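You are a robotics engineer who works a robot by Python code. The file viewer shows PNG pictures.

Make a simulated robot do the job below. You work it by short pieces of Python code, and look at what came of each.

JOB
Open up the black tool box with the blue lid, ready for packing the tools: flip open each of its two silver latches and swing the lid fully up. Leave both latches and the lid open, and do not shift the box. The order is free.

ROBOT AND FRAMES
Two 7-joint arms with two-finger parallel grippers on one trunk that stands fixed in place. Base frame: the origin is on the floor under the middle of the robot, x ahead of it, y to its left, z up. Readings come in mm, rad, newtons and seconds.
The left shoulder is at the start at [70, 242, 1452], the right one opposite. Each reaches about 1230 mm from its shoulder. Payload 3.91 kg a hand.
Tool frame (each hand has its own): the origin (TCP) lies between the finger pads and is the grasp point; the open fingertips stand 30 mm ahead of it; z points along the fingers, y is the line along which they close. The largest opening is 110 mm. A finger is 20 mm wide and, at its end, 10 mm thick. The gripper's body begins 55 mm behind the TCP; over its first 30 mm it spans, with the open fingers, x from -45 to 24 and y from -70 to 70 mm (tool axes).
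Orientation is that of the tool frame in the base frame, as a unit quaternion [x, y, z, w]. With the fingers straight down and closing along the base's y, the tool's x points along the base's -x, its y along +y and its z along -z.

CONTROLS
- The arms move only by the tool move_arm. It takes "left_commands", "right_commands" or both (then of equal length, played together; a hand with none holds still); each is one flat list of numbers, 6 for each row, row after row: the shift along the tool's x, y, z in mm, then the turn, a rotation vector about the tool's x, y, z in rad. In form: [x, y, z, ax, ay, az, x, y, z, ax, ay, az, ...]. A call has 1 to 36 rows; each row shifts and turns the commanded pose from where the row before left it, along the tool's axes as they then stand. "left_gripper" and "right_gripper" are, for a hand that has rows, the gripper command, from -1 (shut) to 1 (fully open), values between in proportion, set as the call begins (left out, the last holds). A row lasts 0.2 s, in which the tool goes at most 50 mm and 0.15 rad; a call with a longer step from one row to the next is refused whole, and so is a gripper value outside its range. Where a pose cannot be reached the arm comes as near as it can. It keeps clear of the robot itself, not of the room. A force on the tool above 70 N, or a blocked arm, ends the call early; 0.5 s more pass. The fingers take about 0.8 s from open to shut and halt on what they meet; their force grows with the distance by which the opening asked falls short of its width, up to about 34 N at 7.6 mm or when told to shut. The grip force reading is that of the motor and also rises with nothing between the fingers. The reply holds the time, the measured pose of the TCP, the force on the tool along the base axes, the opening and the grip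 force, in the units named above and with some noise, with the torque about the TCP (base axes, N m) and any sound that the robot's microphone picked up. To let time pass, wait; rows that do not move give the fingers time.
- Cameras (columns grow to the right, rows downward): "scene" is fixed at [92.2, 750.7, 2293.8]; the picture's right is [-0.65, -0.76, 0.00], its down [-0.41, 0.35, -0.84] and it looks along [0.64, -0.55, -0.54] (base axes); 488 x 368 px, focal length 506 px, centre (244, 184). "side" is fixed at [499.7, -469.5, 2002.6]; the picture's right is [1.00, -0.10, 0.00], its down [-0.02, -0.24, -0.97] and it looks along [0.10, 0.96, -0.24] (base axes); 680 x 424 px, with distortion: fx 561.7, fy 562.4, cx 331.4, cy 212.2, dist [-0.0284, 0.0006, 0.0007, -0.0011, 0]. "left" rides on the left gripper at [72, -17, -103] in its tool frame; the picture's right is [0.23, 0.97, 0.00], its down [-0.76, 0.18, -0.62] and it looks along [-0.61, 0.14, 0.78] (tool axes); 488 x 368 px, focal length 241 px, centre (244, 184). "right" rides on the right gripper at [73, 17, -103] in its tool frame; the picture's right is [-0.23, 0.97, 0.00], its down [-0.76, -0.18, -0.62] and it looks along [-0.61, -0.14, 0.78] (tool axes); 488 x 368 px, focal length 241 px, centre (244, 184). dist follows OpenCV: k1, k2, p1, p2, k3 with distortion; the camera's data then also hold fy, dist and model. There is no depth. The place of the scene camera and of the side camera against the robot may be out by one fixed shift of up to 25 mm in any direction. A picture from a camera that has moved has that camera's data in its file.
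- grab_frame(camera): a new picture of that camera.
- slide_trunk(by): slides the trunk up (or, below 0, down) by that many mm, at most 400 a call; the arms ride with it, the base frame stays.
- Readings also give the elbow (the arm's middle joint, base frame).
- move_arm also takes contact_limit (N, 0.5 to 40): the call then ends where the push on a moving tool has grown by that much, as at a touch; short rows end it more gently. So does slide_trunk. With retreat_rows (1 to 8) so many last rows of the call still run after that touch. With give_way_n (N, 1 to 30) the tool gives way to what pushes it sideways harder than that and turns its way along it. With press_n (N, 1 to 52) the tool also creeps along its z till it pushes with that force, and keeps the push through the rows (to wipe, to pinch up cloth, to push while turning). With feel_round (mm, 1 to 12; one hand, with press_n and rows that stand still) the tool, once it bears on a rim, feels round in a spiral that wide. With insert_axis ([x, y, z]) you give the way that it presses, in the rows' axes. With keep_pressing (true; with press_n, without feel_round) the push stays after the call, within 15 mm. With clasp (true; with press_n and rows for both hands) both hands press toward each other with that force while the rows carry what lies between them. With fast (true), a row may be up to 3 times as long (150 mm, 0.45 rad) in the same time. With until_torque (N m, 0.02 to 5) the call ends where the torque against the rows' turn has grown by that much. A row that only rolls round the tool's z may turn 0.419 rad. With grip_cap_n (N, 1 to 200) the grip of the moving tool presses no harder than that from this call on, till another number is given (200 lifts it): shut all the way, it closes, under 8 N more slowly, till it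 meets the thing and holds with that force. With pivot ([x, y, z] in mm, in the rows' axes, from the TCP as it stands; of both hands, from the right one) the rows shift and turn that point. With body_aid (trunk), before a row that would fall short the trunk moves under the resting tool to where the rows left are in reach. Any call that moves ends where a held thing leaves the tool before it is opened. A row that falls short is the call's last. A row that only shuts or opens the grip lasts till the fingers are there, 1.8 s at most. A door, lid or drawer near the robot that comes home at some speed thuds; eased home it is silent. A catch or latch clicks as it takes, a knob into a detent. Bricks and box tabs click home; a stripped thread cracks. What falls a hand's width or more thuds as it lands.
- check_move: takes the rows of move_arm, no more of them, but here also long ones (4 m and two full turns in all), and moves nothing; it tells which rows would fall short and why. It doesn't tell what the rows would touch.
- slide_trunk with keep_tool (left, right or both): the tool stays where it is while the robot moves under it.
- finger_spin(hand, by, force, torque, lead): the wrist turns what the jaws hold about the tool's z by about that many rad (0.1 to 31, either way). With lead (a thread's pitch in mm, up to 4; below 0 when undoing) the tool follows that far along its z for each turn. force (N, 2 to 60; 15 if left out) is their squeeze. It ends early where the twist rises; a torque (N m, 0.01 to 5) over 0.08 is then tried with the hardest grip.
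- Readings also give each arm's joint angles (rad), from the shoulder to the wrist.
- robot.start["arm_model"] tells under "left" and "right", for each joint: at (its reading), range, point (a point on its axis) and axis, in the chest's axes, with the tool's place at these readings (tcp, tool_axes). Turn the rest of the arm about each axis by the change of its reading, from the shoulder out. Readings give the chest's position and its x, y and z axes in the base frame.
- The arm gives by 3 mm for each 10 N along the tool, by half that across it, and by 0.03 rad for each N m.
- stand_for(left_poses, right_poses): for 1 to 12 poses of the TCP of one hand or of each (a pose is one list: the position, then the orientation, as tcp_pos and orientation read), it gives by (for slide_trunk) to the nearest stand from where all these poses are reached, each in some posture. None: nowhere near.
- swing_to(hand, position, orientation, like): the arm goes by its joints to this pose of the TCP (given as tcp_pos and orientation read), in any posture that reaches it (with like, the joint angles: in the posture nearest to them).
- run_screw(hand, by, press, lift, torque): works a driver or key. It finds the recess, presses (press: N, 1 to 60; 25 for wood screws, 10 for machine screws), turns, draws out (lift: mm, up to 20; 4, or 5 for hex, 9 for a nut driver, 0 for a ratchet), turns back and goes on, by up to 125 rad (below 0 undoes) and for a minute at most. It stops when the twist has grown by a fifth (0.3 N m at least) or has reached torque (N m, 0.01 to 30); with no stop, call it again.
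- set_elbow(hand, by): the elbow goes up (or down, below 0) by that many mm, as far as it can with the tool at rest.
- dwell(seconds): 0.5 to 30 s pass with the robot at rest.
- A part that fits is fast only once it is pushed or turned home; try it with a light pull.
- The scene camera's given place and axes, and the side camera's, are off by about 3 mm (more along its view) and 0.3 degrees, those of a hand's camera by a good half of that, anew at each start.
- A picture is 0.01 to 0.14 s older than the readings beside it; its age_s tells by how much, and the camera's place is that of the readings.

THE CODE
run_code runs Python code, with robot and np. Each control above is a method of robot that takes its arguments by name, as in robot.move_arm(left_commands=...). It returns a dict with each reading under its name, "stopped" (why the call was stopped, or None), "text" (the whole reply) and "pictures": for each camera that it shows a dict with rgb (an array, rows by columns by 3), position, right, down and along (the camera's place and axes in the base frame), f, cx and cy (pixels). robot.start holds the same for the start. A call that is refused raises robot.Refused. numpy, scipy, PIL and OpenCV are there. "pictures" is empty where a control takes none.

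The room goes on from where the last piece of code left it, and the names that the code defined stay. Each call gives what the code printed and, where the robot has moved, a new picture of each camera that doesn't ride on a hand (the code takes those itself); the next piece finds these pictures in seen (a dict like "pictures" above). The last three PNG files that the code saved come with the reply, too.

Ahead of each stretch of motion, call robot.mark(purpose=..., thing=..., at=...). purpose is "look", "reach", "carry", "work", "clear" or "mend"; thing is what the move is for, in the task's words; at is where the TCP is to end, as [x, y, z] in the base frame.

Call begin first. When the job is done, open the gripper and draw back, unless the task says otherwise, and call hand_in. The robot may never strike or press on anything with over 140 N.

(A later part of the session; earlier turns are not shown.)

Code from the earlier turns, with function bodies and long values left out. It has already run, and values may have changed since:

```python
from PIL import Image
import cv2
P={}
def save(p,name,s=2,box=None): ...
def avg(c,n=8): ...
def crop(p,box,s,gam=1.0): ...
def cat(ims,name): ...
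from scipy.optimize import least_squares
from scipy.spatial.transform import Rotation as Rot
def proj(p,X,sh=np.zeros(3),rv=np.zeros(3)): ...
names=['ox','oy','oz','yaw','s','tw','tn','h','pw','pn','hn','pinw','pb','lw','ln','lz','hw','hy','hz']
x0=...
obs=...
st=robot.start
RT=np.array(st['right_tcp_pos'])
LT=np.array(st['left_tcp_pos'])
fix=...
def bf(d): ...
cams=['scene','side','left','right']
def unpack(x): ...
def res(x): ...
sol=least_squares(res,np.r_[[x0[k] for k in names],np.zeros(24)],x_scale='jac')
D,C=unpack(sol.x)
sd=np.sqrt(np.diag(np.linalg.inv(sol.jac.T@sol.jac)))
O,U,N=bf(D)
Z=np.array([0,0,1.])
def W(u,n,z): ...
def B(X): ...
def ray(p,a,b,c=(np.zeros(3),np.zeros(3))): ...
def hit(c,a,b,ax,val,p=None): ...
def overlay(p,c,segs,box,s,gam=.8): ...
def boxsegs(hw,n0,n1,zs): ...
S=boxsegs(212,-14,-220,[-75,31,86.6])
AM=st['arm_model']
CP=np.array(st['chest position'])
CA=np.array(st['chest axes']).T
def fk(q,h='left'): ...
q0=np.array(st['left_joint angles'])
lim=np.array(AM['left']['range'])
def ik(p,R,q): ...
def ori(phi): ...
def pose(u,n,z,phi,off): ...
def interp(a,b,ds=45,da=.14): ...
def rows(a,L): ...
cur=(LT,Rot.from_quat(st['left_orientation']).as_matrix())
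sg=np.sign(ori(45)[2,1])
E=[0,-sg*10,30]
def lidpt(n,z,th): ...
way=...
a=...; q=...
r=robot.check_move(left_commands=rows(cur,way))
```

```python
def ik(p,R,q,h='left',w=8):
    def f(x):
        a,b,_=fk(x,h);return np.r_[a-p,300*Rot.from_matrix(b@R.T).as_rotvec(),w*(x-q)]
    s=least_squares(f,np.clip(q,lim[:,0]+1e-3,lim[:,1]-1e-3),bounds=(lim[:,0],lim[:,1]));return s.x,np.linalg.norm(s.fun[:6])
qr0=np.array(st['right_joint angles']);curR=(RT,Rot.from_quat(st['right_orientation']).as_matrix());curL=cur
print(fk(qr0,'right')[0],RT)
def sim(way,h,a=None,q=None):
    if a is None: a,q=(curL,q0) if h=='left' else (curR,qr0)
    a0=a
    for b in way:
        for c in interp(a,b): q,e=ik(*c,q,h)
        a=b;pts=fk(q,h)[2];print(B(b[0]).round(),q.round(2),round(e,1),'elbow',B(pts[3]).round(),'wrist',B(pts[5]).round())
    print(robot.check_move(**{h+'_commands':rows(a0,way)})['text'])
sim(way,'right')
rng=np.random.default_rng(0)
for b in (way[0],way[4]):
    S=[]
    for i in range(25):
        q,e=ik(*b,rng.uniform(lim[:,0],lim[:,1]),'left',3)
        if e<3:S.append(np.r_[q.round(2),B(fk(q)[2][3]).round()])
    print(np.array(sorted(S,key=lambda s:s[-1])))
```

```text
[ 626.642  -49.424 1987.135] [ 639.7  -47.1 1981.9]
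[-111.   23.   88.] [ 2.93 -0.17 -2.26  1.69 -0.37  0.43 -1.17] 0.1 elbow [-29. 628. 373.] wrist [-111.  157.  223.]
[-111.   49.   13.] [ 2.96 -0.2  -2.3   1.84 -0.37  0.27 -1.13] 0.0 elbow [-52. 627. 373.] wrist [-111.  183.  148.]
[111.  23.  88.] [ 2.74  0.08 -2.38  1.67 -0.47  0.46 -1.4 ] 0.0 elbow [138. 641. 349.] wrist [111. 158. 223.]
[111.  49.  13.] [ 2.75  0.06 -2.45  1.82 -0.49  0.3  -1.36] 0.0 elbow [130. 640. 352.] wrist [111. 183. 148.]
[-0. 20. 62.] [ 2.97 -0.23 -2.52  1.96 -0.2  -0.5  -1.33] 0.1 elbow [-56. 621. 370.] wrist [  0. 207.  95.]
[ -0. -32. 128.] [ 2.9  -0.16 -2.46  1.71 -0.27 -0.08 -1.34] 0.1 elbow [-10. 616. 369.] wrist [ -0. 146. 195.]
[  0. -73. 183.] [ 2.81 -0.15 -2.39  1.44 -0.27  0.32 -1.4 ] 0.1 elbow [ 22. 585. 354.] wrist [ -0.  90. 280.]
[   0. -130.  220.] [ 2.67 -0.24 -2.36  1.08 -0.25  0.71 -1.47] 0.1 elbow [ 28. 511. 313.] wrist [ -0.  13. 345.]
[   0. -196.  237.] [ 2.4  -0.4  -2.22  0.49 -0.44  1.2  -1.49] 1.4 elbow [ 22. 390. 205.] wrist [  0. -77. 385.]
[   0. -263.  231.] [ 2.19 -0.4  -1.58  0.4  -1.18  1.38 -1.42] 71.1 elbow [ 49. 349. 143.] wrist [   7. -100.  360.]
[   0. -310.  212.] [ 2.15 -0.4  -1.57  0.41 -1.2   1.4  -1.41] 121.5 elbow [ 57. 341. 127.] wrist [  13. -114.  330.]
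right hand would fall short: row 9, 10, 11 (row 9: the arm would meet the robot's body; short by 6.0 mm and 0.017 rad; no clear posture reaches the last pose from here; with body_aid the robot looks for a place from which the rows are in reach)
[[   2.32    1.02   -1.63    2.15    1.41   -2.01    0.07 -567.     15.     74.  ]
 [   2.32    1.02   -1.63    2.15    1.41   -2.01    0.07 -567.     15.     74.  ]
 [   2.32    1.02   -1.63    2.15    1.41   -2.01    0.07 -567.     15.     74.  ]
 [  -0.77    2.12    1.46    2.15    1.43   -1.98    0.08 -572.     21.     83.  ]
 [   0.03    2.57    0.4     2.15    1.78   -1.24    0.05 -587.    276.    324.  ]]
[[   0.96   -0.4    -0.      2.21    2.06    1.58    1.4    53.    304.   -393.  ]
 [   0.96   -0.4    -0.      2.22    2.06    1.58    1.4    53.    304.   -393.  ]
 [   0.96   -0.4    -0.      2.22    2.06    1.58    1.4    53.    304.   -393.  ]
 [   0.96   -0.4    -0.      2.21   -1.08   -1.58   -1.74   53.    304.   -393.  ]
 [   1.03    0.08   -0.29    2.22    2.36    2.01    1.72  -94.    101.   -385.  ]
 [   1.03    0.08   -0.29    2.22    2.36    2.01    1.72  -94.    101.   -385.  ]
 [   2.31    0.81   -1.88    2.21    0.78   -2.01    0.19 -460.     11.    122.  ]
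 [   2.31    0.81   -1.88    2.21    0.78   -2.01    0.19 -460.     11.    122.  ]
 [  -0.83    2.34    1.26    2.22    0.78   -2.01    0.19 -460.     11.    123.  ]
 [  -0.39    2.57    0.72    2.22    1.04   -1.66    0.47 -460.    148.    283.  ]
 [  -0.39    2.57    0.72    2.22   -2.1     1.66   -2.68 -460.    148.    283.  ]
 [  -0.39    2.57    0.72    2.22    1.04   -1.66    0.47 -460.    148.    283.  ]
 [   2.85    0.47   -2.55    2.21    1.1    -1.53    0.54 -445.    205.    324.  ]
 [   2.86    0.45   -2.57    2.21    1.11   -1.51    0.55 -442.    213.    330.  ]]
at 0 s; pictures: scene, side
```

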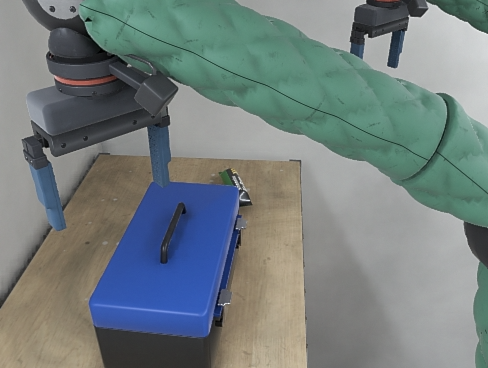

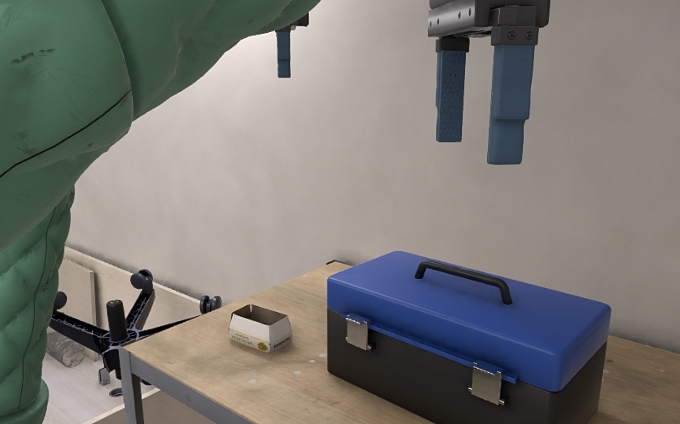

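```python
def smooth(a,b,ds=42,da=.13,kmin=3):
    rv=Rot.from_matrix(a[1].T@b[1]).as_rotvec()
    k=int(max(kmin,np.ceil(1.5*np.linalg.norm(b[0]-a[0])/ds),np.ceil(1.5*np.linalg.norm(rv)/da)))
    ts=[(3*t*t-2*t**3) for t in np.arange(1,k+1)/k]
    return [(a[0]+(b[0]-a[0])*t,a[1]@Rot.from_rotvec(rv*t).as_matrix()) for t in ts]
def meas(r): return np.array(r['right_tcp_pos']),Rot.from_quat(r['right_orientation']).as_matrix()
def Bv(v): return B(O+np.array(v))
def rep(r,off=None):
    p,R=meas(r);off=E if off is None else off
    print('t',r['time_s'],'stop',r['stopped'],'pt',B(p+R@np.array(off)).round(1),'z',Bv(R[:,2]).round(3),'F',Bv(r['right_force']).round(1),'T',Bv(r['right_torque']).round(2),'w',r['right_width'],r['right_gripper_force'],'q',r['right_joint angles'],'elb',B(r['right_elbow']).round())
    ex=[k for k in r if k not in st]
    for k in ex:print(k,r[k])
cmd=curR
def go(L,**kw):
    global cmd,last
    last=robot.move_arm(right_commands=rows(cmd,L),**kw)
    cmd=L[-1] if not last['stopped'] else meas(last)
    return last
tgt=pose(111,10,62,45,E)
L=smooth(cmd,tgt)
ck=robot.check_move(right_commands=rows(cmd,L));print(len(L),ck['text'])
if 'fall short' not in ck['text'] or 'no row' in ck['text']:
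    robot.mark(purpose='reach',thing='right silver latch',at=tgt[0].tolist())
    r=go(L,right_gripper=-1);rep(r);print(r['text'])
    H1=avg('right',4);S1=avg('scene',4);D1=avg('side',4)
    crop(H1,(0,0,488,368),2,.8).save('a.png');crop(S1,(190,140,330,340),5,.8).save('b.png')
```

```text
14 every row is in reach
t 4.0 stop None pt [110.6   9.3  61.2] z [-0.    -0.709 -0.705] F [-1.  -0.5 -0.9] T [-0.01  0.01  0.02] w 0.1 26.6 q [2.637, 0.199, -2.196, 1.688, -0.878, 0.576, -1.094] elb [212. 648. 319.]
right joints allow a turn about the tool's z of [4.712, -2.094]
time_s: 4.0
left_tcp_pos: [508.0, 583.5, 2029.1]
left_orientation: [0.0, 1.0, -0.001, 0.001]
left_force: [-0.3, -0.1, -0.4]
left_torque: [-0.02, 0.01, 0.04]
left_width: 110.0
left_gripper_force: 0.0
left_joint angles: [2.934, -0.033, 2.178, 1.025, 0.215, 2.011, 2.285]
left_elbow: [202.7, 256.3, 1975.9]
right_tcp_pos: [746.1, 175.7, 1680.2]
right_orientation: [0.376, 0.843, 0.351, 0.156]
right_force: [-0.3, 1.1, -0.9]
right_torque: [-0.02, 0.0, 0.02]
right_width: 0.1
right_gripper_force: 26.6
right_joint angles: [2.637, 0.199, -2.196, 1.688, -0.878, 0.576, -1.094]
right_elbow: [349.4, -317.1, 1909.3]
right joints allow a turn about the tool's z of: [4.712, -2.094]
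trunk travel left (down, up): [-897.0, 43.0]
chest position: [9.9, 3.7, 1451.7]
chest axes: [[1.0, 0.0, -0.007], [0.0, 1.0, -0.0021], [0.007, 0.0021, 1.0]]
at 4 s; pictures: scene, side, a.png, b.png
```

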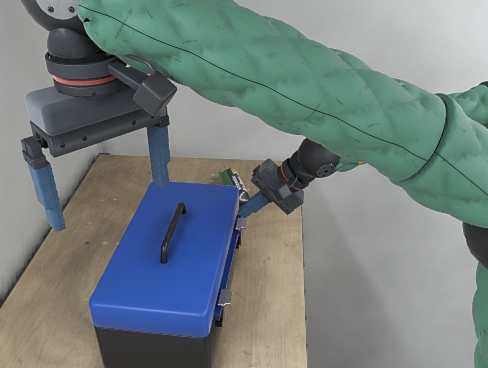

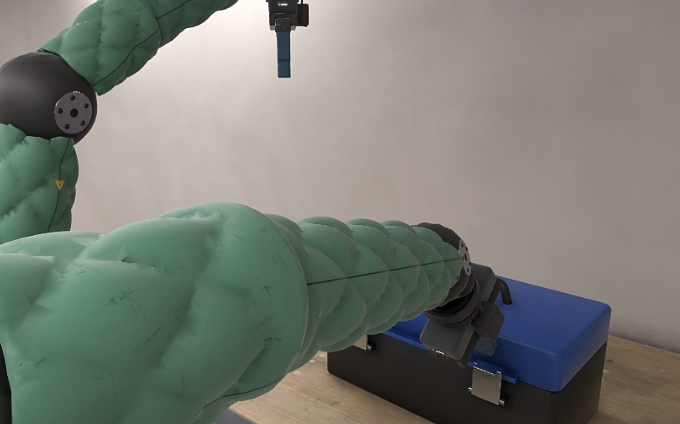

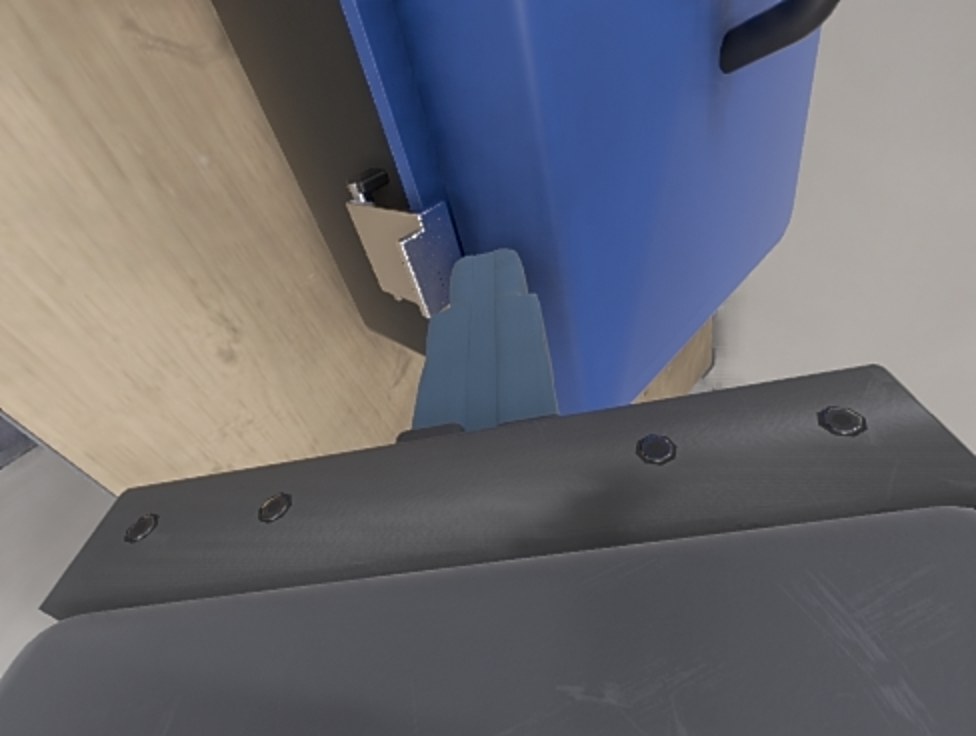

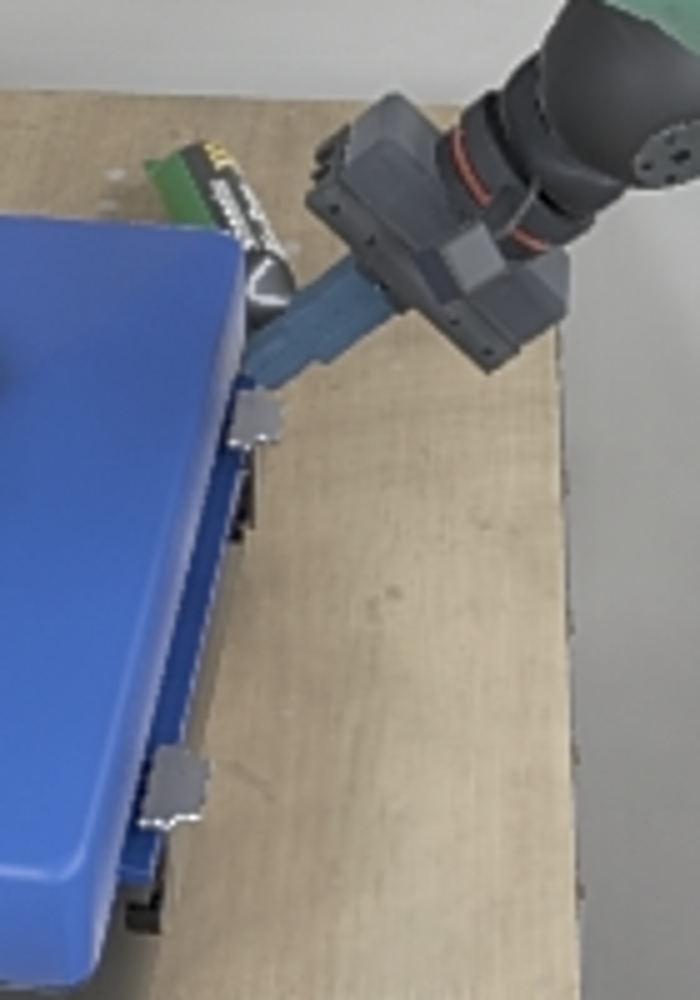

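```python
def latchsegs(u0,th=0):
    t=np.radians(th)
    def T(u,n,z):return W(u0+u,n*np.cos(t)+z*np.sin(t),-n*np.sin(t)+z*np.cos(t))
    d=D;pw,pn,h,tw,tn,hn,pb=[d[k] for k in('pw','pn','h','tw','tn','hn','pb')]
    top=[(-pw,hn,h),(-pw,pn,h),(-tw,pn,h),(-tw,tn,h),(tw,tn,h),(tw,pn,h),(pw,pn,h),(pw,hn,h),(-pw,hn,h)]
    pl=[(-pw,pn,h),(-pw,pn,pb),(pw,pn,pb),(pw,pn,h)]
    return [(T(*a),T(*b)) for l in(top,pl) for a,b in zip(l,l[1:])]+[(T(-d['pinw'],0,0),T(d['pinw'],0,0))]
def tipsegs(r):
    p,R=meas(r);c=[p+R@np.array(v) for v in[(10,10,0),(10,10,30),(10,-10,30),(10,-10,0)]]
    return list(zip(c,c[1:]))+[(p+R@np.array([10,0,30]),p+R@np.array([10,0,-30]))]
z0=(np.zeros(3),np.zeros(3))
overlay(H1,z0,latchsegs(111.1)+tipsegs(last),(160,70,290,180),9).save('a.png')
crop(H1,(160,70,290,180),9,.8).save('b.png')
```

```text
at 4 s; pictures: a.png, b.png
```

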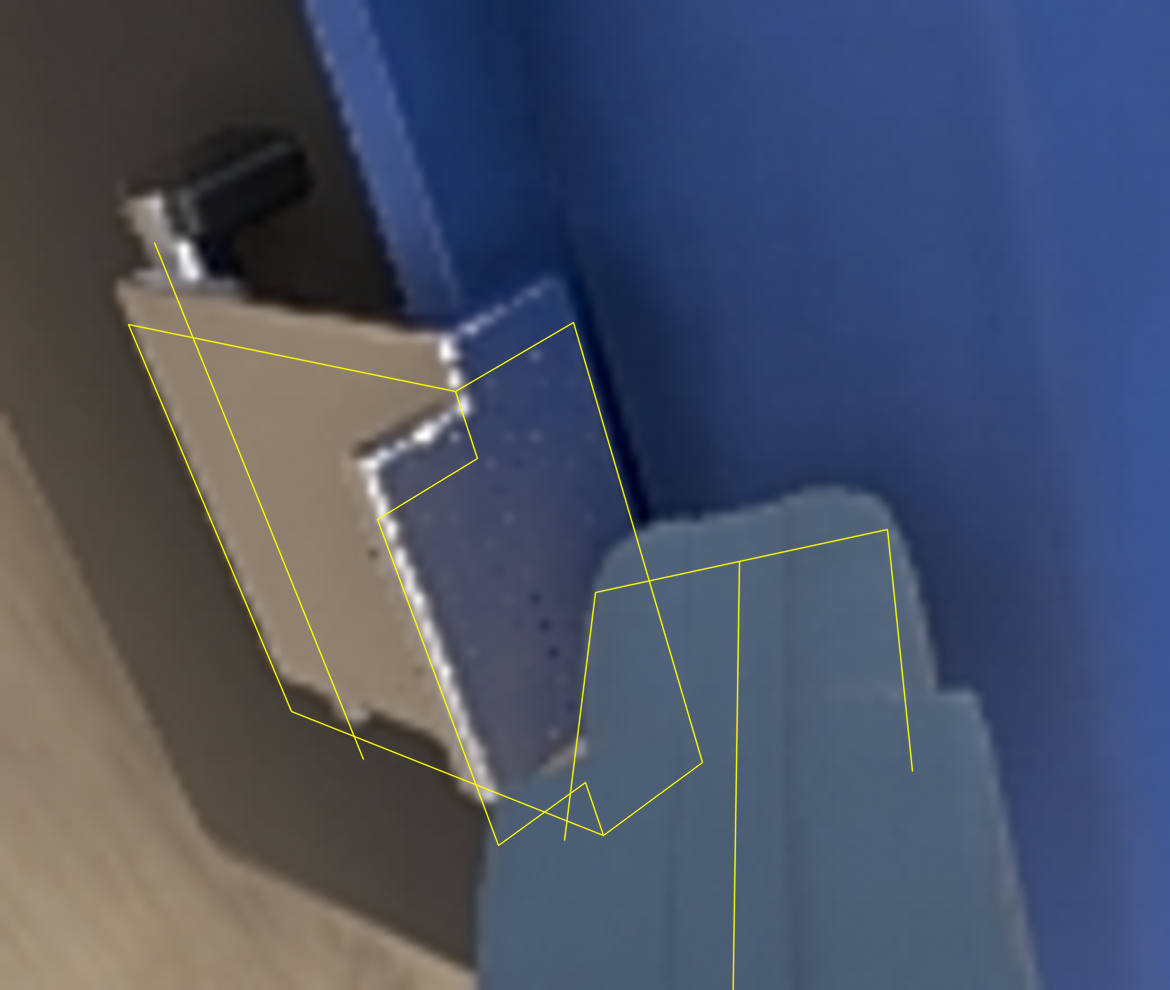

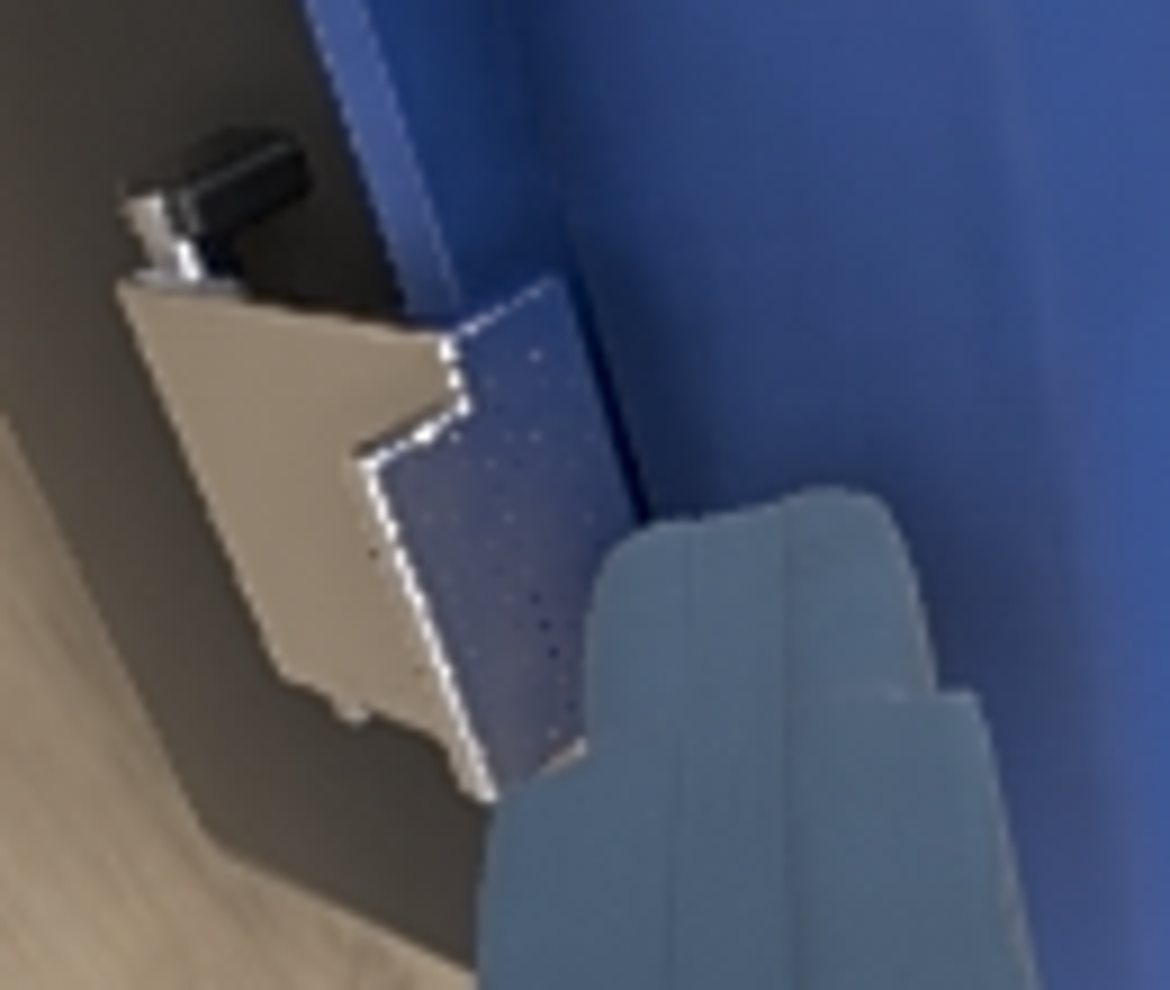

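```python
L=[pose(111,10,z,45,E) for z in (57,52,48,46,44.5,43,41.5,40,38.5,37)]
robot.mark(purpose='work',thing='right silver latch',at=pose(111,10,41,45,E)[0].tolist())
r=go(L,contact_limit=5);rep(r);print(r['text'][:300])
H2=avg('right',3)
overlay(H2,z0,latchsegs(111.1)+tipsegs(last),(160,70,310,180),7).save('a.png')
```

```text
t 6.7 stop stopped in row 10 (right hand): the force on the tool changed by as much as was asked; the commanded pose now lies on the row's line, as far along as the tool got pt [110.6  11.3  39.5] z [-0.003 -0.711 -0.703] F [-0.4  0.3  2.1] T [ 0.03 -0.03  0.02] w 0.1 26.3 q [2.635, 0.192, -2.218, 1.719, -0.906, 0.531, -1.063] elb [212. 651. 318.]
right joints allow a turn about the tool's z of [4.712, -2.094]
stopped in row 10 (right hand) the force on the tool changed by as much as was asked; the commanded pose now lies on the row's line, as far along as the tool got
time_s: 6.7
left_tcp_pos: [509.3, 582.9, 2028.7]
left_orientation: [0.0, 1.0, 0.0, 0.0]
left_force: [0.2, 0.7, 0.1]
left_torque: [0.01, 0.0, 0.03]
left_width: 110.0
left_gripper_force: 0.0
left_joint angles: [2.93, -0.033, 2.178, 1.023, 0.216, 2.011, 2.285]
left_elbow: [203.5, 252.7, 1977.1]
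right_t
at 7 s; pictures: scene, side, a.png
```

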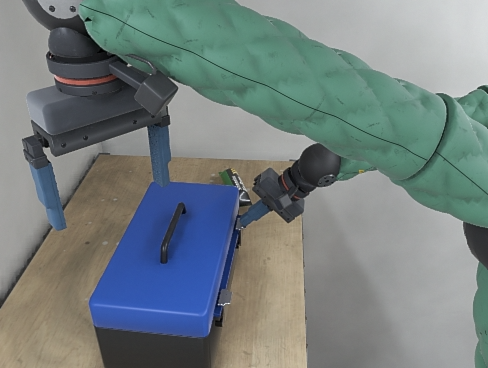

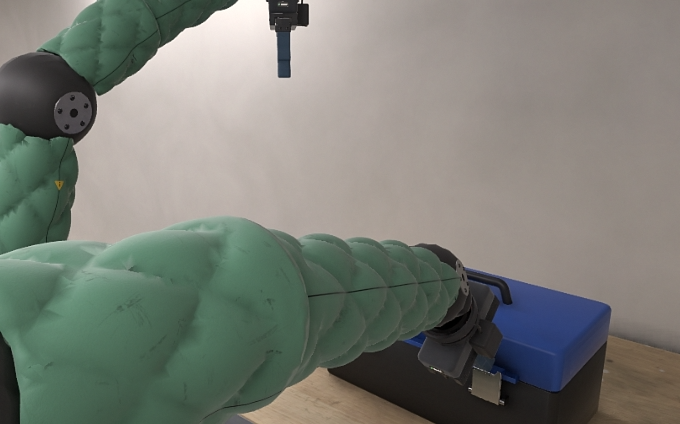

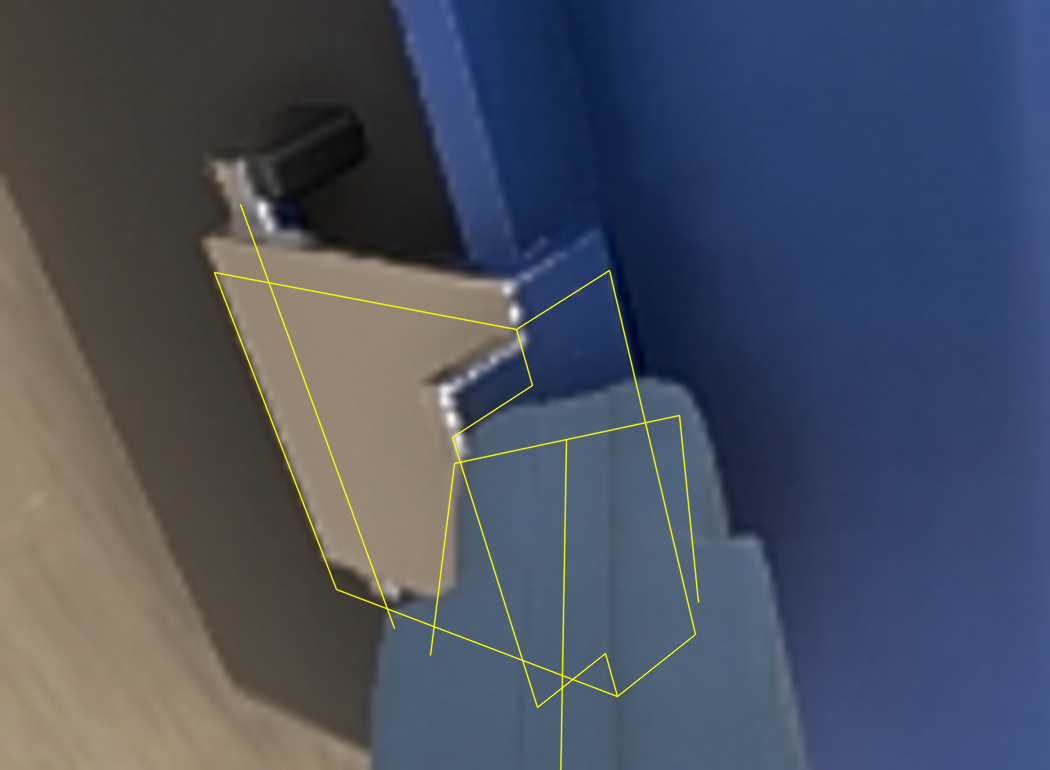

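```python
cmd=pose(111,10,39.3,45,E)
def arcp(u,al,rad,phi=45):
    a=np.radians(al);return pose(u,rad*np.sin(a),rad*np.cos(a)-6,phi,E)
L=[arcp(111,13.5,44),arcp(111,17,43.3)]+[arcp(111,al,43.3) for al in (22,28,34,40,46,52,58)]
robot.mark(purpose='work',thing='right silver latch',at=L[-1][0].tolist())
r=go(L,contact_limit=35);rep(r);print(r['text'][:200])
H3=avg('right',3);S3=avg('scene',3)
overlay(H3,z0,latchsegs(111.1,45)+tipsegs(last),(160,60,320,190),7).save('a.png');crop(S3,(190,160,330,340),5,.8).save('b.png')
```

```text
t 9.0 stop None pt [110.1  37.7  17.2] z [-0.002 -0.705 -0.709] F [-1.2  0.5  2. ] T [ 0.   -0.05 -0.03] w 0.1 26.2 q [2.625, 0.243, -2.197, 1.805, -1.03, 0.529, -0.958] elb [231. 662. 315.]
right joints allow a turn about the tool's z of [4.887, -2.094]
time_s: 9.0
left_tcp_pos: [508.9, 582.6, 2028.9]
left_orientation: [0.0, 1.0, 0.0, 0.001]
left_force: [1.2, 0.4, -0.6]
left_torque: [0.02, 0.0, 0.0]
left_width: 110.0
left_gripper_force: 0.0
left_join
at 9 s; pictures: scene, side, a.png, b.png
```

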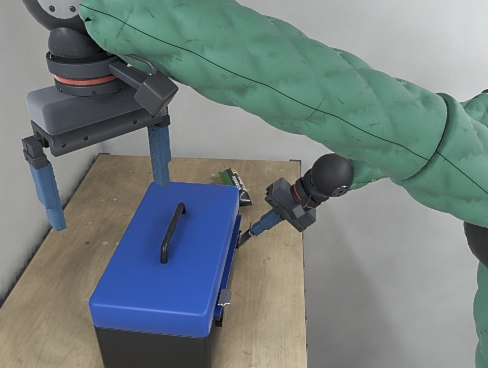

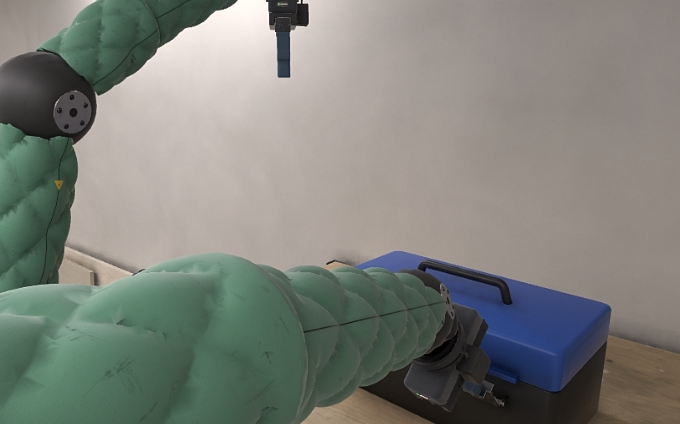

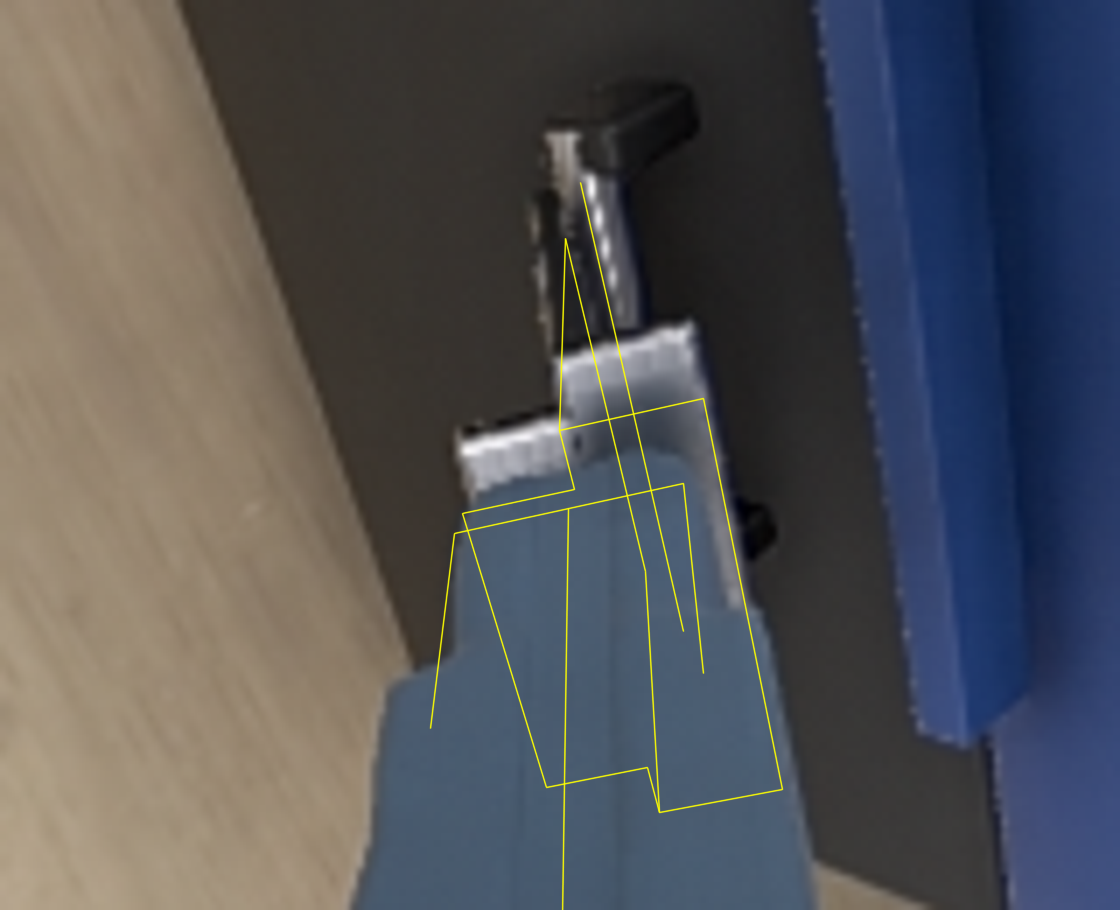

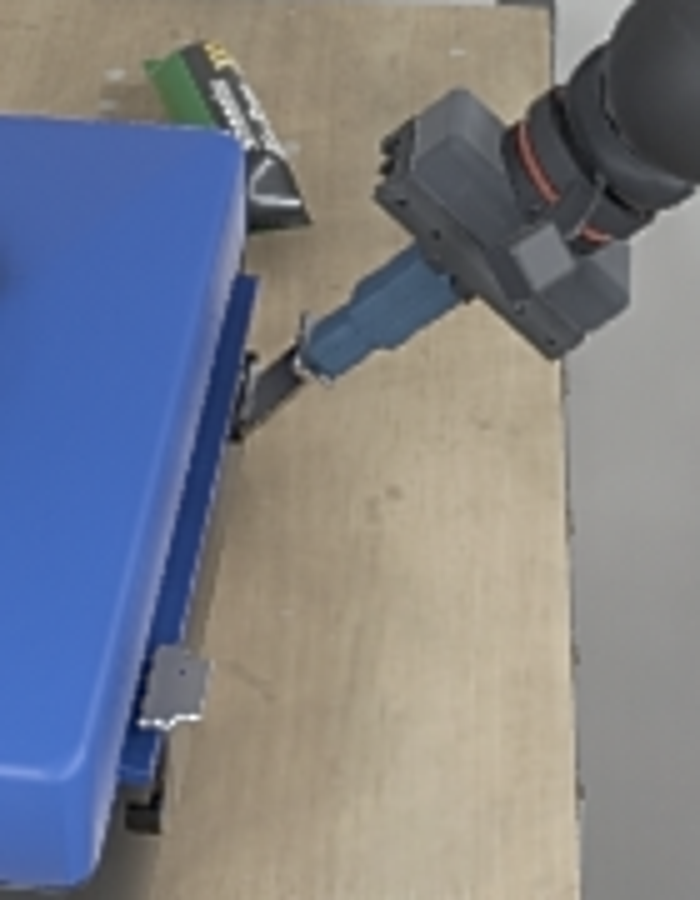

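```python
hobs=[(H1,0,(160,70),9,[('-tw,tn,h',366,463),('tw,tn,h',493,800),('-pw,pn,h',445,340),('-pw,hn,h',557,277),('-pw,pn,pb',117,285),('pw,pn,pb',280,675),('-pinw,0,0',143,200),('-tw,pn,h',466,408)]),
(H2,1,(160,70),7,[('-tw,tn,h',442,388),('-pw,pn,h',507,286),('-pw,hn,h',600,229),('-pw,pn,pb',203,240),('pw,pn,pb',327,560),('-pinw,0,0',228,162),('-tw,pn,h',523,340)]),
(H3,2,(160,60),7,[('-tw,tn,h',458,440),('-pw,pn,h',555,360),('-pw,hn,h',693,324),('-pinw,0,0',563,133)])]
def camR(p):return np.stack([p['right'],p['down'],p['along']],1)
def hc(p,C): M=camR(p)@camR(P['right']).T;return M@C['right'][0],M@C['right'][1]
def res2(x):
    r=list(res(x[:-11]));d,Cc=unpack(x[:-11]);O_,u,n=bf(d);ths=[0,x[-2],x[-1]];ex=x[-11:-2].reshape(3,3)
    for p,k,o,s,Ls in hobs:
        t=ths[k];sh,rv=hc(p,Cc);r+=list(ex[k]/0.6)
        for e,a,b in Ls:
            q=eval(e,{},d);X=O_+(q[0]+d['s'])*u+(q[1]*np.cos(t)+q[2]*np.sin(t))*n+Z*(-q[1]*np.sin(t)+q[2]*np.cos(t))
            r+=list((proj(p,X,sh+ex[k],rv)-[o[0]+a/s,o[1]+b/s])/0.7)
    return np.array(r)
s2=least_squares(res2,np.r_[sol.x,np.zeros(9),0,.78],x_scale='jac')
D2,C2=unpack(s2.x[:-11]);O2,U2,N2=bf(D2)
print({k:round(v,3) for k,v in D2.items()},np.degrees(s2.x[-2:]),s2.x[-11:-2],C2)
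print('pivots',B(O2+U2*D2['s']),B(O2-U2*D2['s']),np.abs(s2.fun).max())
```

```text
{'ox': np.float64(689.475), 'oy': np.float64(275.332), 'oz': np.float64(1588.981), 'yaw': np.float64(-0.84), 's': np.float64(111.49), 'tw': np.float64(14.557), 'tn': np.float64(12.562), 'h': np.float64(42.564), 'pw': np.float64(19.584), 'pn': np.float64(3.144), 'hn': np.float64(-8.398), 'pinw': np.float64(25.83), 'pb': np.float64(-4.402), 'lw': np.float64(149.701), 'ln': np.float64(-1.23), 'lz': np.float64(38.432), 'hw': np.float64(78.959), 'hy': np.float64(-117.282), 'hz': np.float64(86.724)} [-0.398 43.188] [-0.282  0.441 -0.14  -0.076  0.425 -0.162  0.492 -0.843  0.593] {'scene': (array([-4.223, 14.894,  4.097]), array([-0.   , -0.001, -0.001])), 'side': (array([-4.068, 20.759,  6.764]), array([0.   , 0.002, 0.003])), 'left': (array([-1.588,  1.135, -1.475]), array([ 0.003,  0.003, -0.001])), 'right': (array([2.432, 0.095, 0.525]), array([-0.002, -0.001, -0.003]))}
pivots [110.133  -0.859  -1.756] [-112.847   -1.17    -1.756] 1.7339841907229356
at 9 s; pictures: none, as the robot has not moved
```

```python
O,U,N=O2,U2,N2;D=D2;C=C2
Fc=[0,sg*10,30]
def arcF(u,al,rad,phi=45):
    a=np.radians(al);return pose(u,rad*np.sin(a),rad*np.cos(a),phi,Fc)
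print(B(cmd[0]+cmd[1]@np.array(Fc)))
L=[arcF(112,al,40.4) for al in np.arange(42,121,6.5)]
robot.mark(purpose='work',thing='right silver latch',at=L[-1][0].tolist())
r=go(L,contact_limit=7);rep(r,Fc)
H4=avg('right',3);S4=avg('scene',3)
overlay(H4,hc(H4,C),latchsegs(111.5,90)+tipsegs(last),(160,40,350,190),6).save('a.png');crop(S4,(190,160,330,340),5,.8).save('b.png')
```

```text
[112.39   23.436  32.843]
t 12.1 stop stopped in row 13 (right hand): the force on the tool changed by as much as was asked; the commanded pose now lies on the row's line, as far along as the tool got pt [111.1  38.5 -10.6] z [-0.001 -0.706 -0.708] F [ 2.4  1.6 -1. ] T [-0.08  0.05 -0.07] w 0.1 25.9 q [2.601, 0.262, -2.206, 1.887, -1.189, 0.49, -0.815] elb [249. 664. 307.]
right joints allow a turn about the tool's z of [4.887, -2.269]
stopped in row 13 (right hand) the force on the tool changed by as much as was asked; the commanded pose now lies on the row's line, as far along as the tool got
at 12 s; pictures: scene, side, a.png, b.png
```

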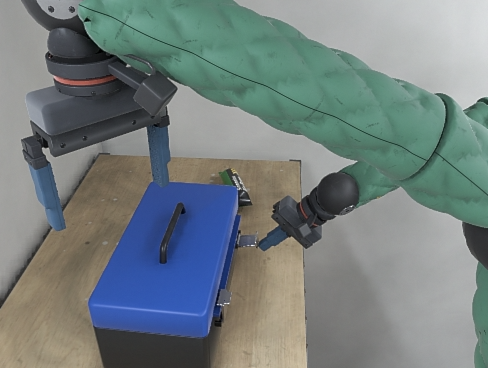

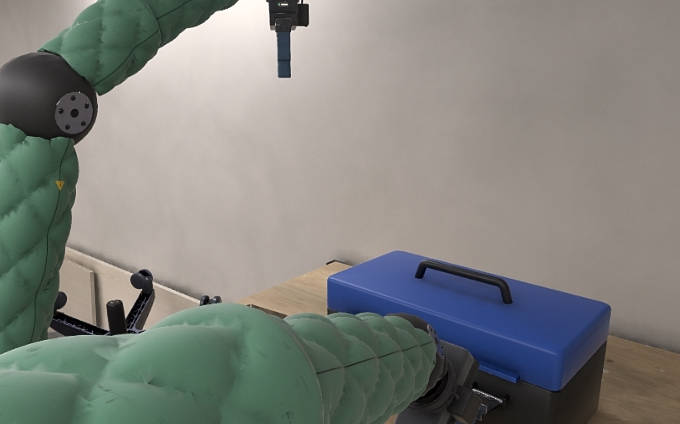

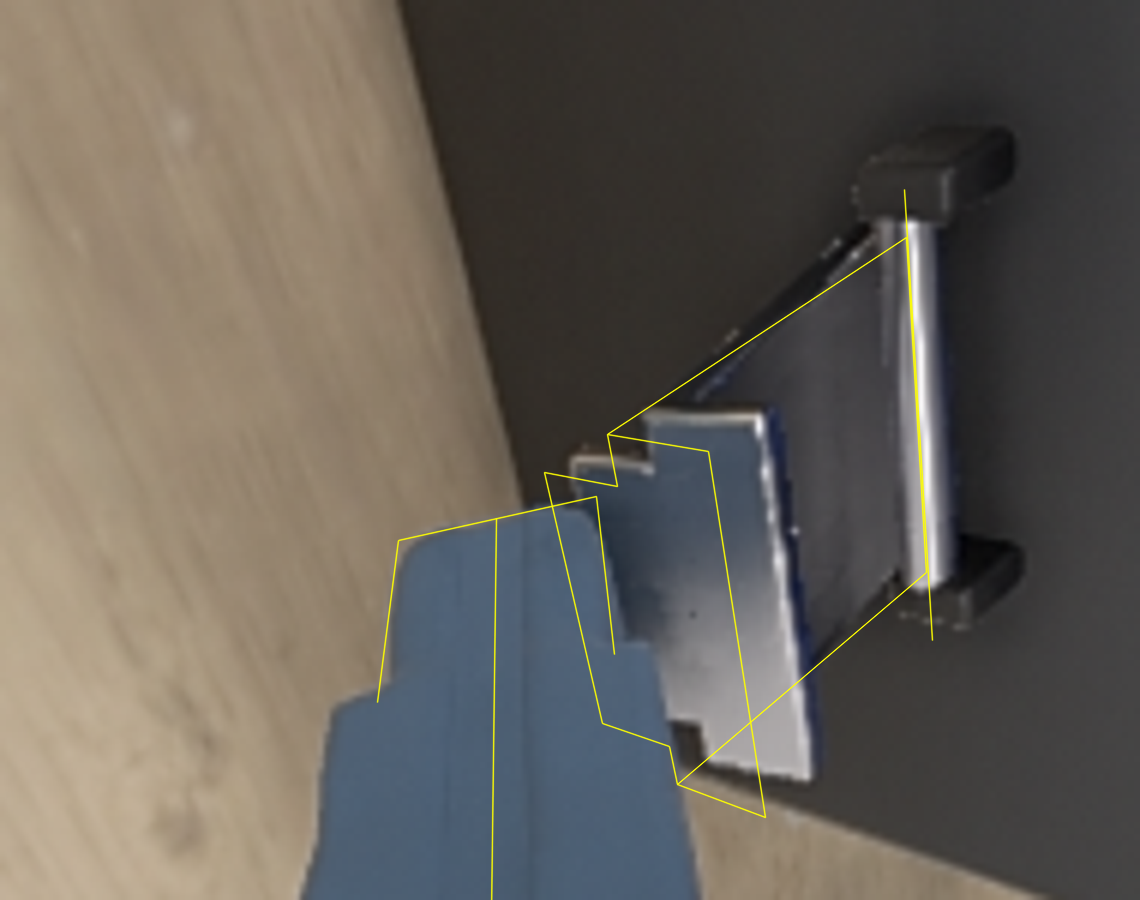

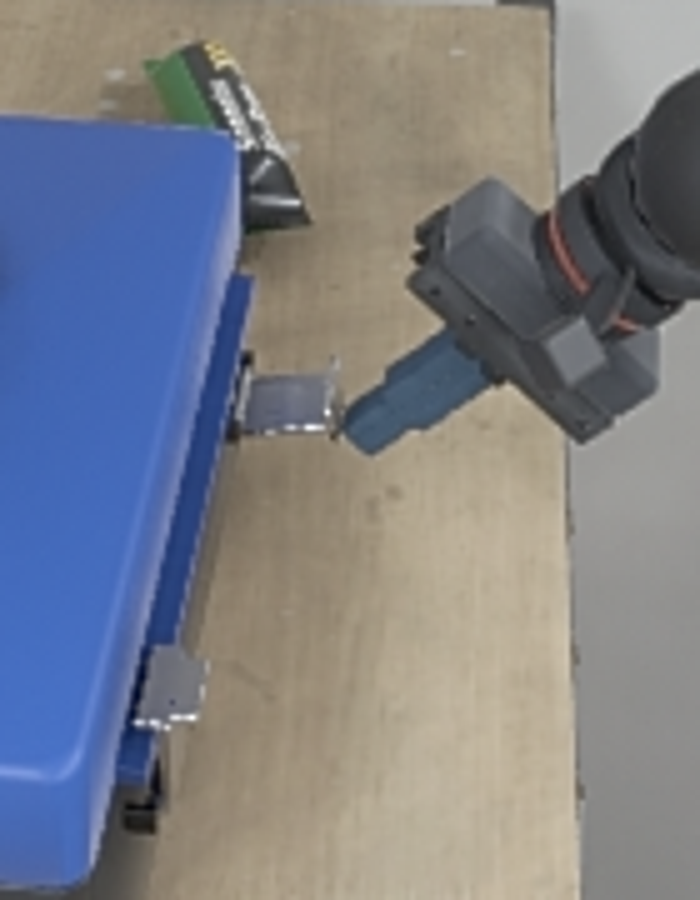

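```python
pts=[('-tw,tn,h',573,461),('-pw,pn,h',646,415),('-pw,hn,h',760,419),('pw,hn,h',811,779),('pw,pn,h',707,762),('-tw,pn,h',652,470),('tw,pn,h',698,722),('-pw,0,0',912,220),('pw,0,0',932,586)]
def fitl(p,u0,o,s,pts,t0):
    def f(x):
        t=x[3];r=[]
        for e,a,b in pts:
            q=eval(e,{},dict(D));X=W(u0+q[0]+x[0],x[1]+q[1]*np.cos(t)+q[2]*np.sin(t),x[2]-q[1]*np.sin(t)+q[2]*np.cos(t))
            r+=list(proj(p,X,*hc(p,C))-[o[0]+a/s,o[1]+b/s])
        return np.r_[r,x[:3]/2]
    s_=least_squares(f,[0,0,0,t0]);print(s_.x[:3],np.degrees(s_.x[3]),np.abs(s_.fun).max())
fitl(H4,111.5,(160,40),6,pts,1.5)
def shift(a,b,box):
    A=np.float32(a['rgb'][box[1]:box[3],box[0]:box[2]]);Bb=np.float32(b['rgb'][box[1]:box[3],box[0]:box[2]])
    w=np.eye(2,3,dtype=np.float32);_,w=cv2.findTransformECC(A[...,0].copy(),Bb[...,0].copy(),w,cv2.MOTION_TRANSLATION);return w[:,2]
for s_ in(S1,S3,S4):print([shift(P['scene'],s_,b) for b in[(172,196,196,222),(152,240,178,270),(208,282,240,332),(82,290,110,345),(285,150,310,170)]])
```

```text
[-1.321 -2.842 -1.442] 84.80193178787235 2.4745503713594985
[array([-0.098, -0.004], dtype=float32), array([-0.064, -0.021], dtype=float32), array([-0.004,  0.028], dtype=float32), array([-0.001,  0.01 ], dtype=float32), array([-8.793,  1.546], dtype=float32)]
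[array([-0.039, -0.056], dtype=float32), array([-0.079, -0.116], dtype=float32), array([-0.01 , -0.018], dtype=float32), array([0.009, 0.003], dtype=float32), array([-0.121, -0.037], dtype=float32)]
[array([-0.967, -0.069], dtype=float32), array([-0.863,  0.088], dtype=float32), array([-0.634,  0.025], dtype=float32), array([-0.749,  0.167], dtype=float32), array([-0.059, -0.105], dtype=float32)]
at 12 s; pictures: none, as the robot has not moved
```

```python
def bez(Pts,k):
    out=[]
    for t in np.arange(1,k+1)/k:
        t=3*t*t-2*t**3;Q=[np.array(p,float) for p in Pts]
        while len(Q)>1:Q=[a+(b-a)*t for a,b in zip(Q,Q[1:])]
        out.append(Q[0])
    return out
cmd=arcF(112,106,40.4)
e0=B(cmd[0]+cmd[1]@np.array(E));print(e0)
path=bez([e0,e0+[-15,35,20],[-112,25,95],[-112,8.5,52]],12)
L=[pose(*p,45,E) for p in path]
ck=robot.check_move(right_commands=rows(cmd,L+[arcF(-112,35,40),arcF(-112,85,40),pose(0,-5,40,0,[0,0,30])]));print(ck['text'])
if ck['text'].startswith('every'):
    robot.mark(purpose='reach',thing='left silver latch',at=L[-1][0].tolist())
    r=go(L);rep(r)
    H5=avg('right',3);S5=avg('scene',4)
    overlay(H5,hc(H5,C),latchsegs(-111.5,0)+tipsegs(last),(160,70,290,180),9).save('a.png');overlay(S5,C['scene'],latchsegs(111.5,85),(190,160,330,340),5).save('b.png')
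    print([shift(P['scene'],S5,b) for b in[(172,196,196,222),(152,240,178,270),(82,290,110,345)]])
```

```text
[112.     52.977 -25.278]
every row is in reach
t 15.7 stop None pt [-110.7   11.2   54.9] z [-0.001 -0.708 -0.706] F [-0.6  0.  -0.6] T [0.04 0.01 0.  ] w 0.1 27.0 q [2.705, -0.003, -2.002, 1.721, -1.047, 0.625, -0.665] elb [106. 602. 346.]
right joints allow a turn about the tool's z of [4.189, -2.443]
[array([-0.914, -0.074], dtype=float32), array([-0.815,  0.083], dtype=float32), array([-0.737,  0.165], dtype=float32)]
at 16 s; pictures: scene, side, a.png, b.png
```

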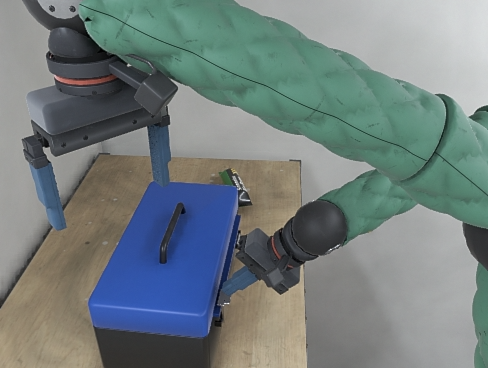

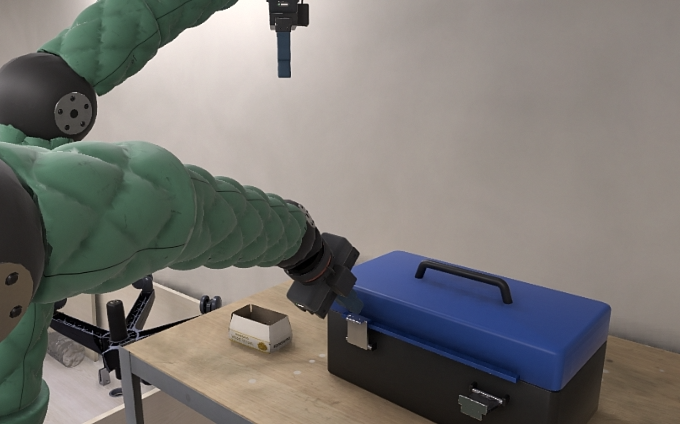

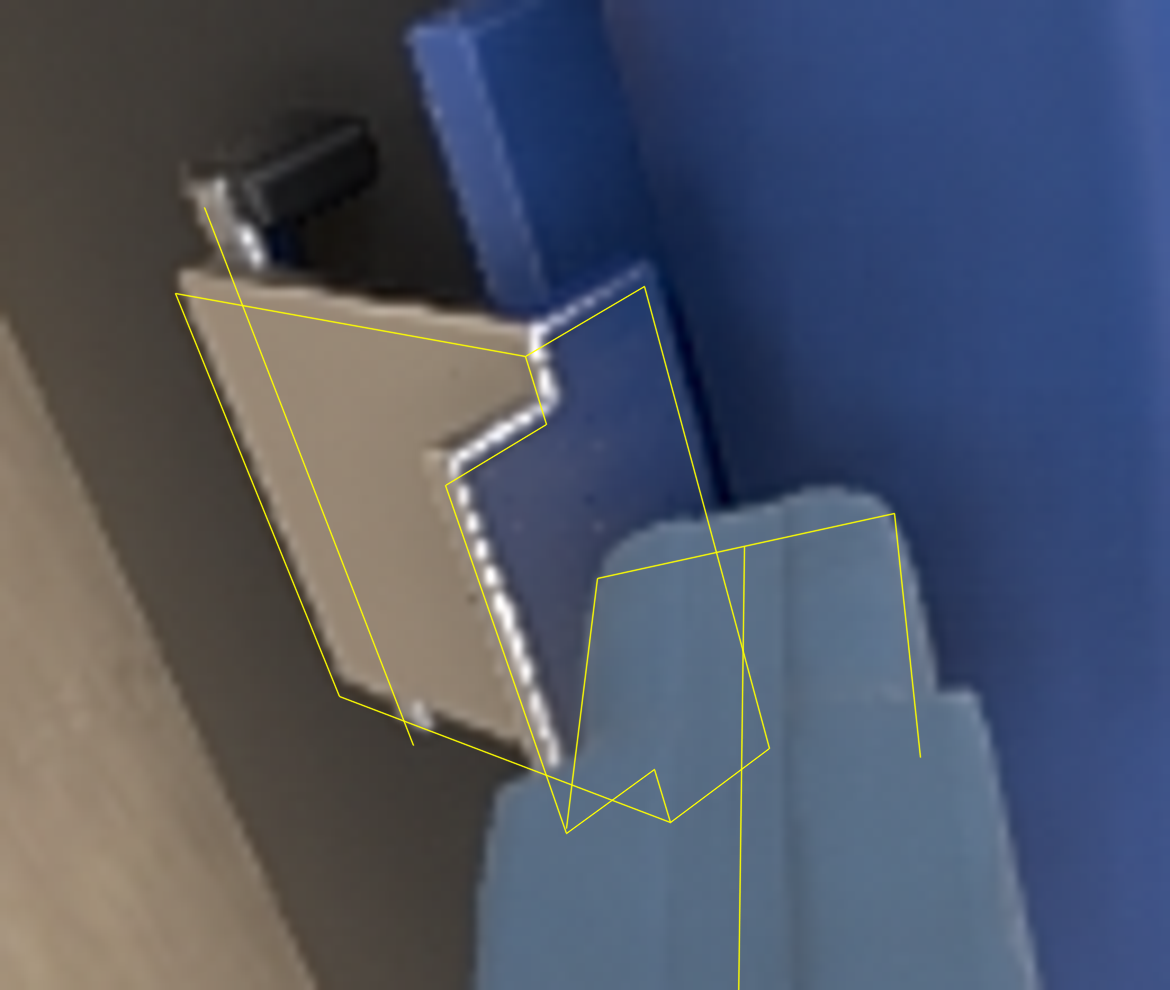

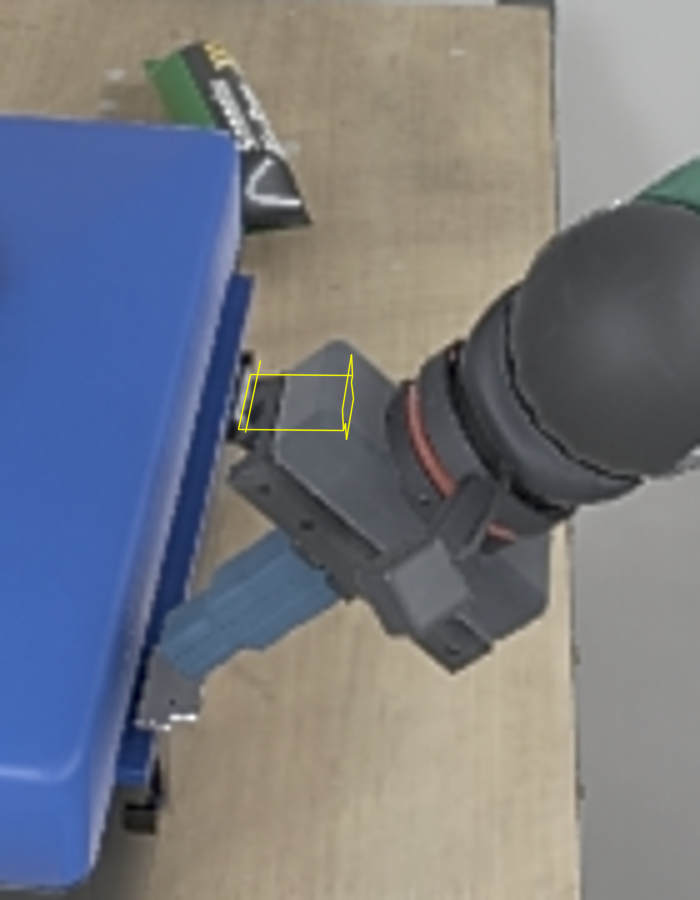

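```python
fitl(H5,-111.5,(160,70),9,[('-tw,tn,h',450,461),('tw,tn,h',556,772),('-pw,pn,h',534,331),('-pw,hn,h',648,263),('-pw,pn,pb',180,277),('pw,pn,pb',342,677),('-pinw,0,0',207,183),('-tw,pn,h',553,402)],0)
cmd=pose(-111,10.8,54.7,45,E)
n0=-1.5
def sh(p,dn,dz=0):return (p[0]+N*dn+Z*dz,p[1])
L=[pose(-112,9.5,z,45,E) for z in (50,45.5,41.5)]+[sh(p,n0+.86,1.76) for p in [arcp(-112,13.5,44),arcp(-112,17,43.3)]+[arcp(-112,al,43.3) for al in (22,28,34,40,46,52,58)]]
robot.mark(purpose='work',thing='left silver latch',at=L[-1][0].tolist())
r=go(L,contact_limit=35);rep(r);print(B(cmd[0]+cmd[1]@np.array(E)))
H6=avg('right',3);S6=avg('scene',3)
overlay(H6,hc(H6,C),latchsegs(-111.5,43)+tipsegs(last),(160,60,320,190),7).save('a.png')
print([shift(P['scene'],S6,b) for b in[(172,196,196,222),(152,240,178,270),(82,290,110,345)]])
```

```text
[-0.564 -2.322 -2.659] -0.5792740613726258 3.157330933306582
t 18.6 stop None pt [-112.6   37.2   16.8] z [-0.001 -0.709 -0.705] F [0.  2.2 3. ] T [-0.   -0.03 -0.04] w 0.1 26.9 q [2.71, 0.012, -2.012, 1.824, -1.154, 0.576, -0.538] elb [113. 612. 348.]
right joints allow a turn about the tool's z of [4.014, -2.443]
[-112.      36.08    18.706]
[array([-1.271, -0.202], dtype=float32), array([-1.127,  0.07 ], dtype=float32), array([-1.09 ,  0.016], dtype=float32)]
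at 19 s; pictures: scene, side, a.png
```

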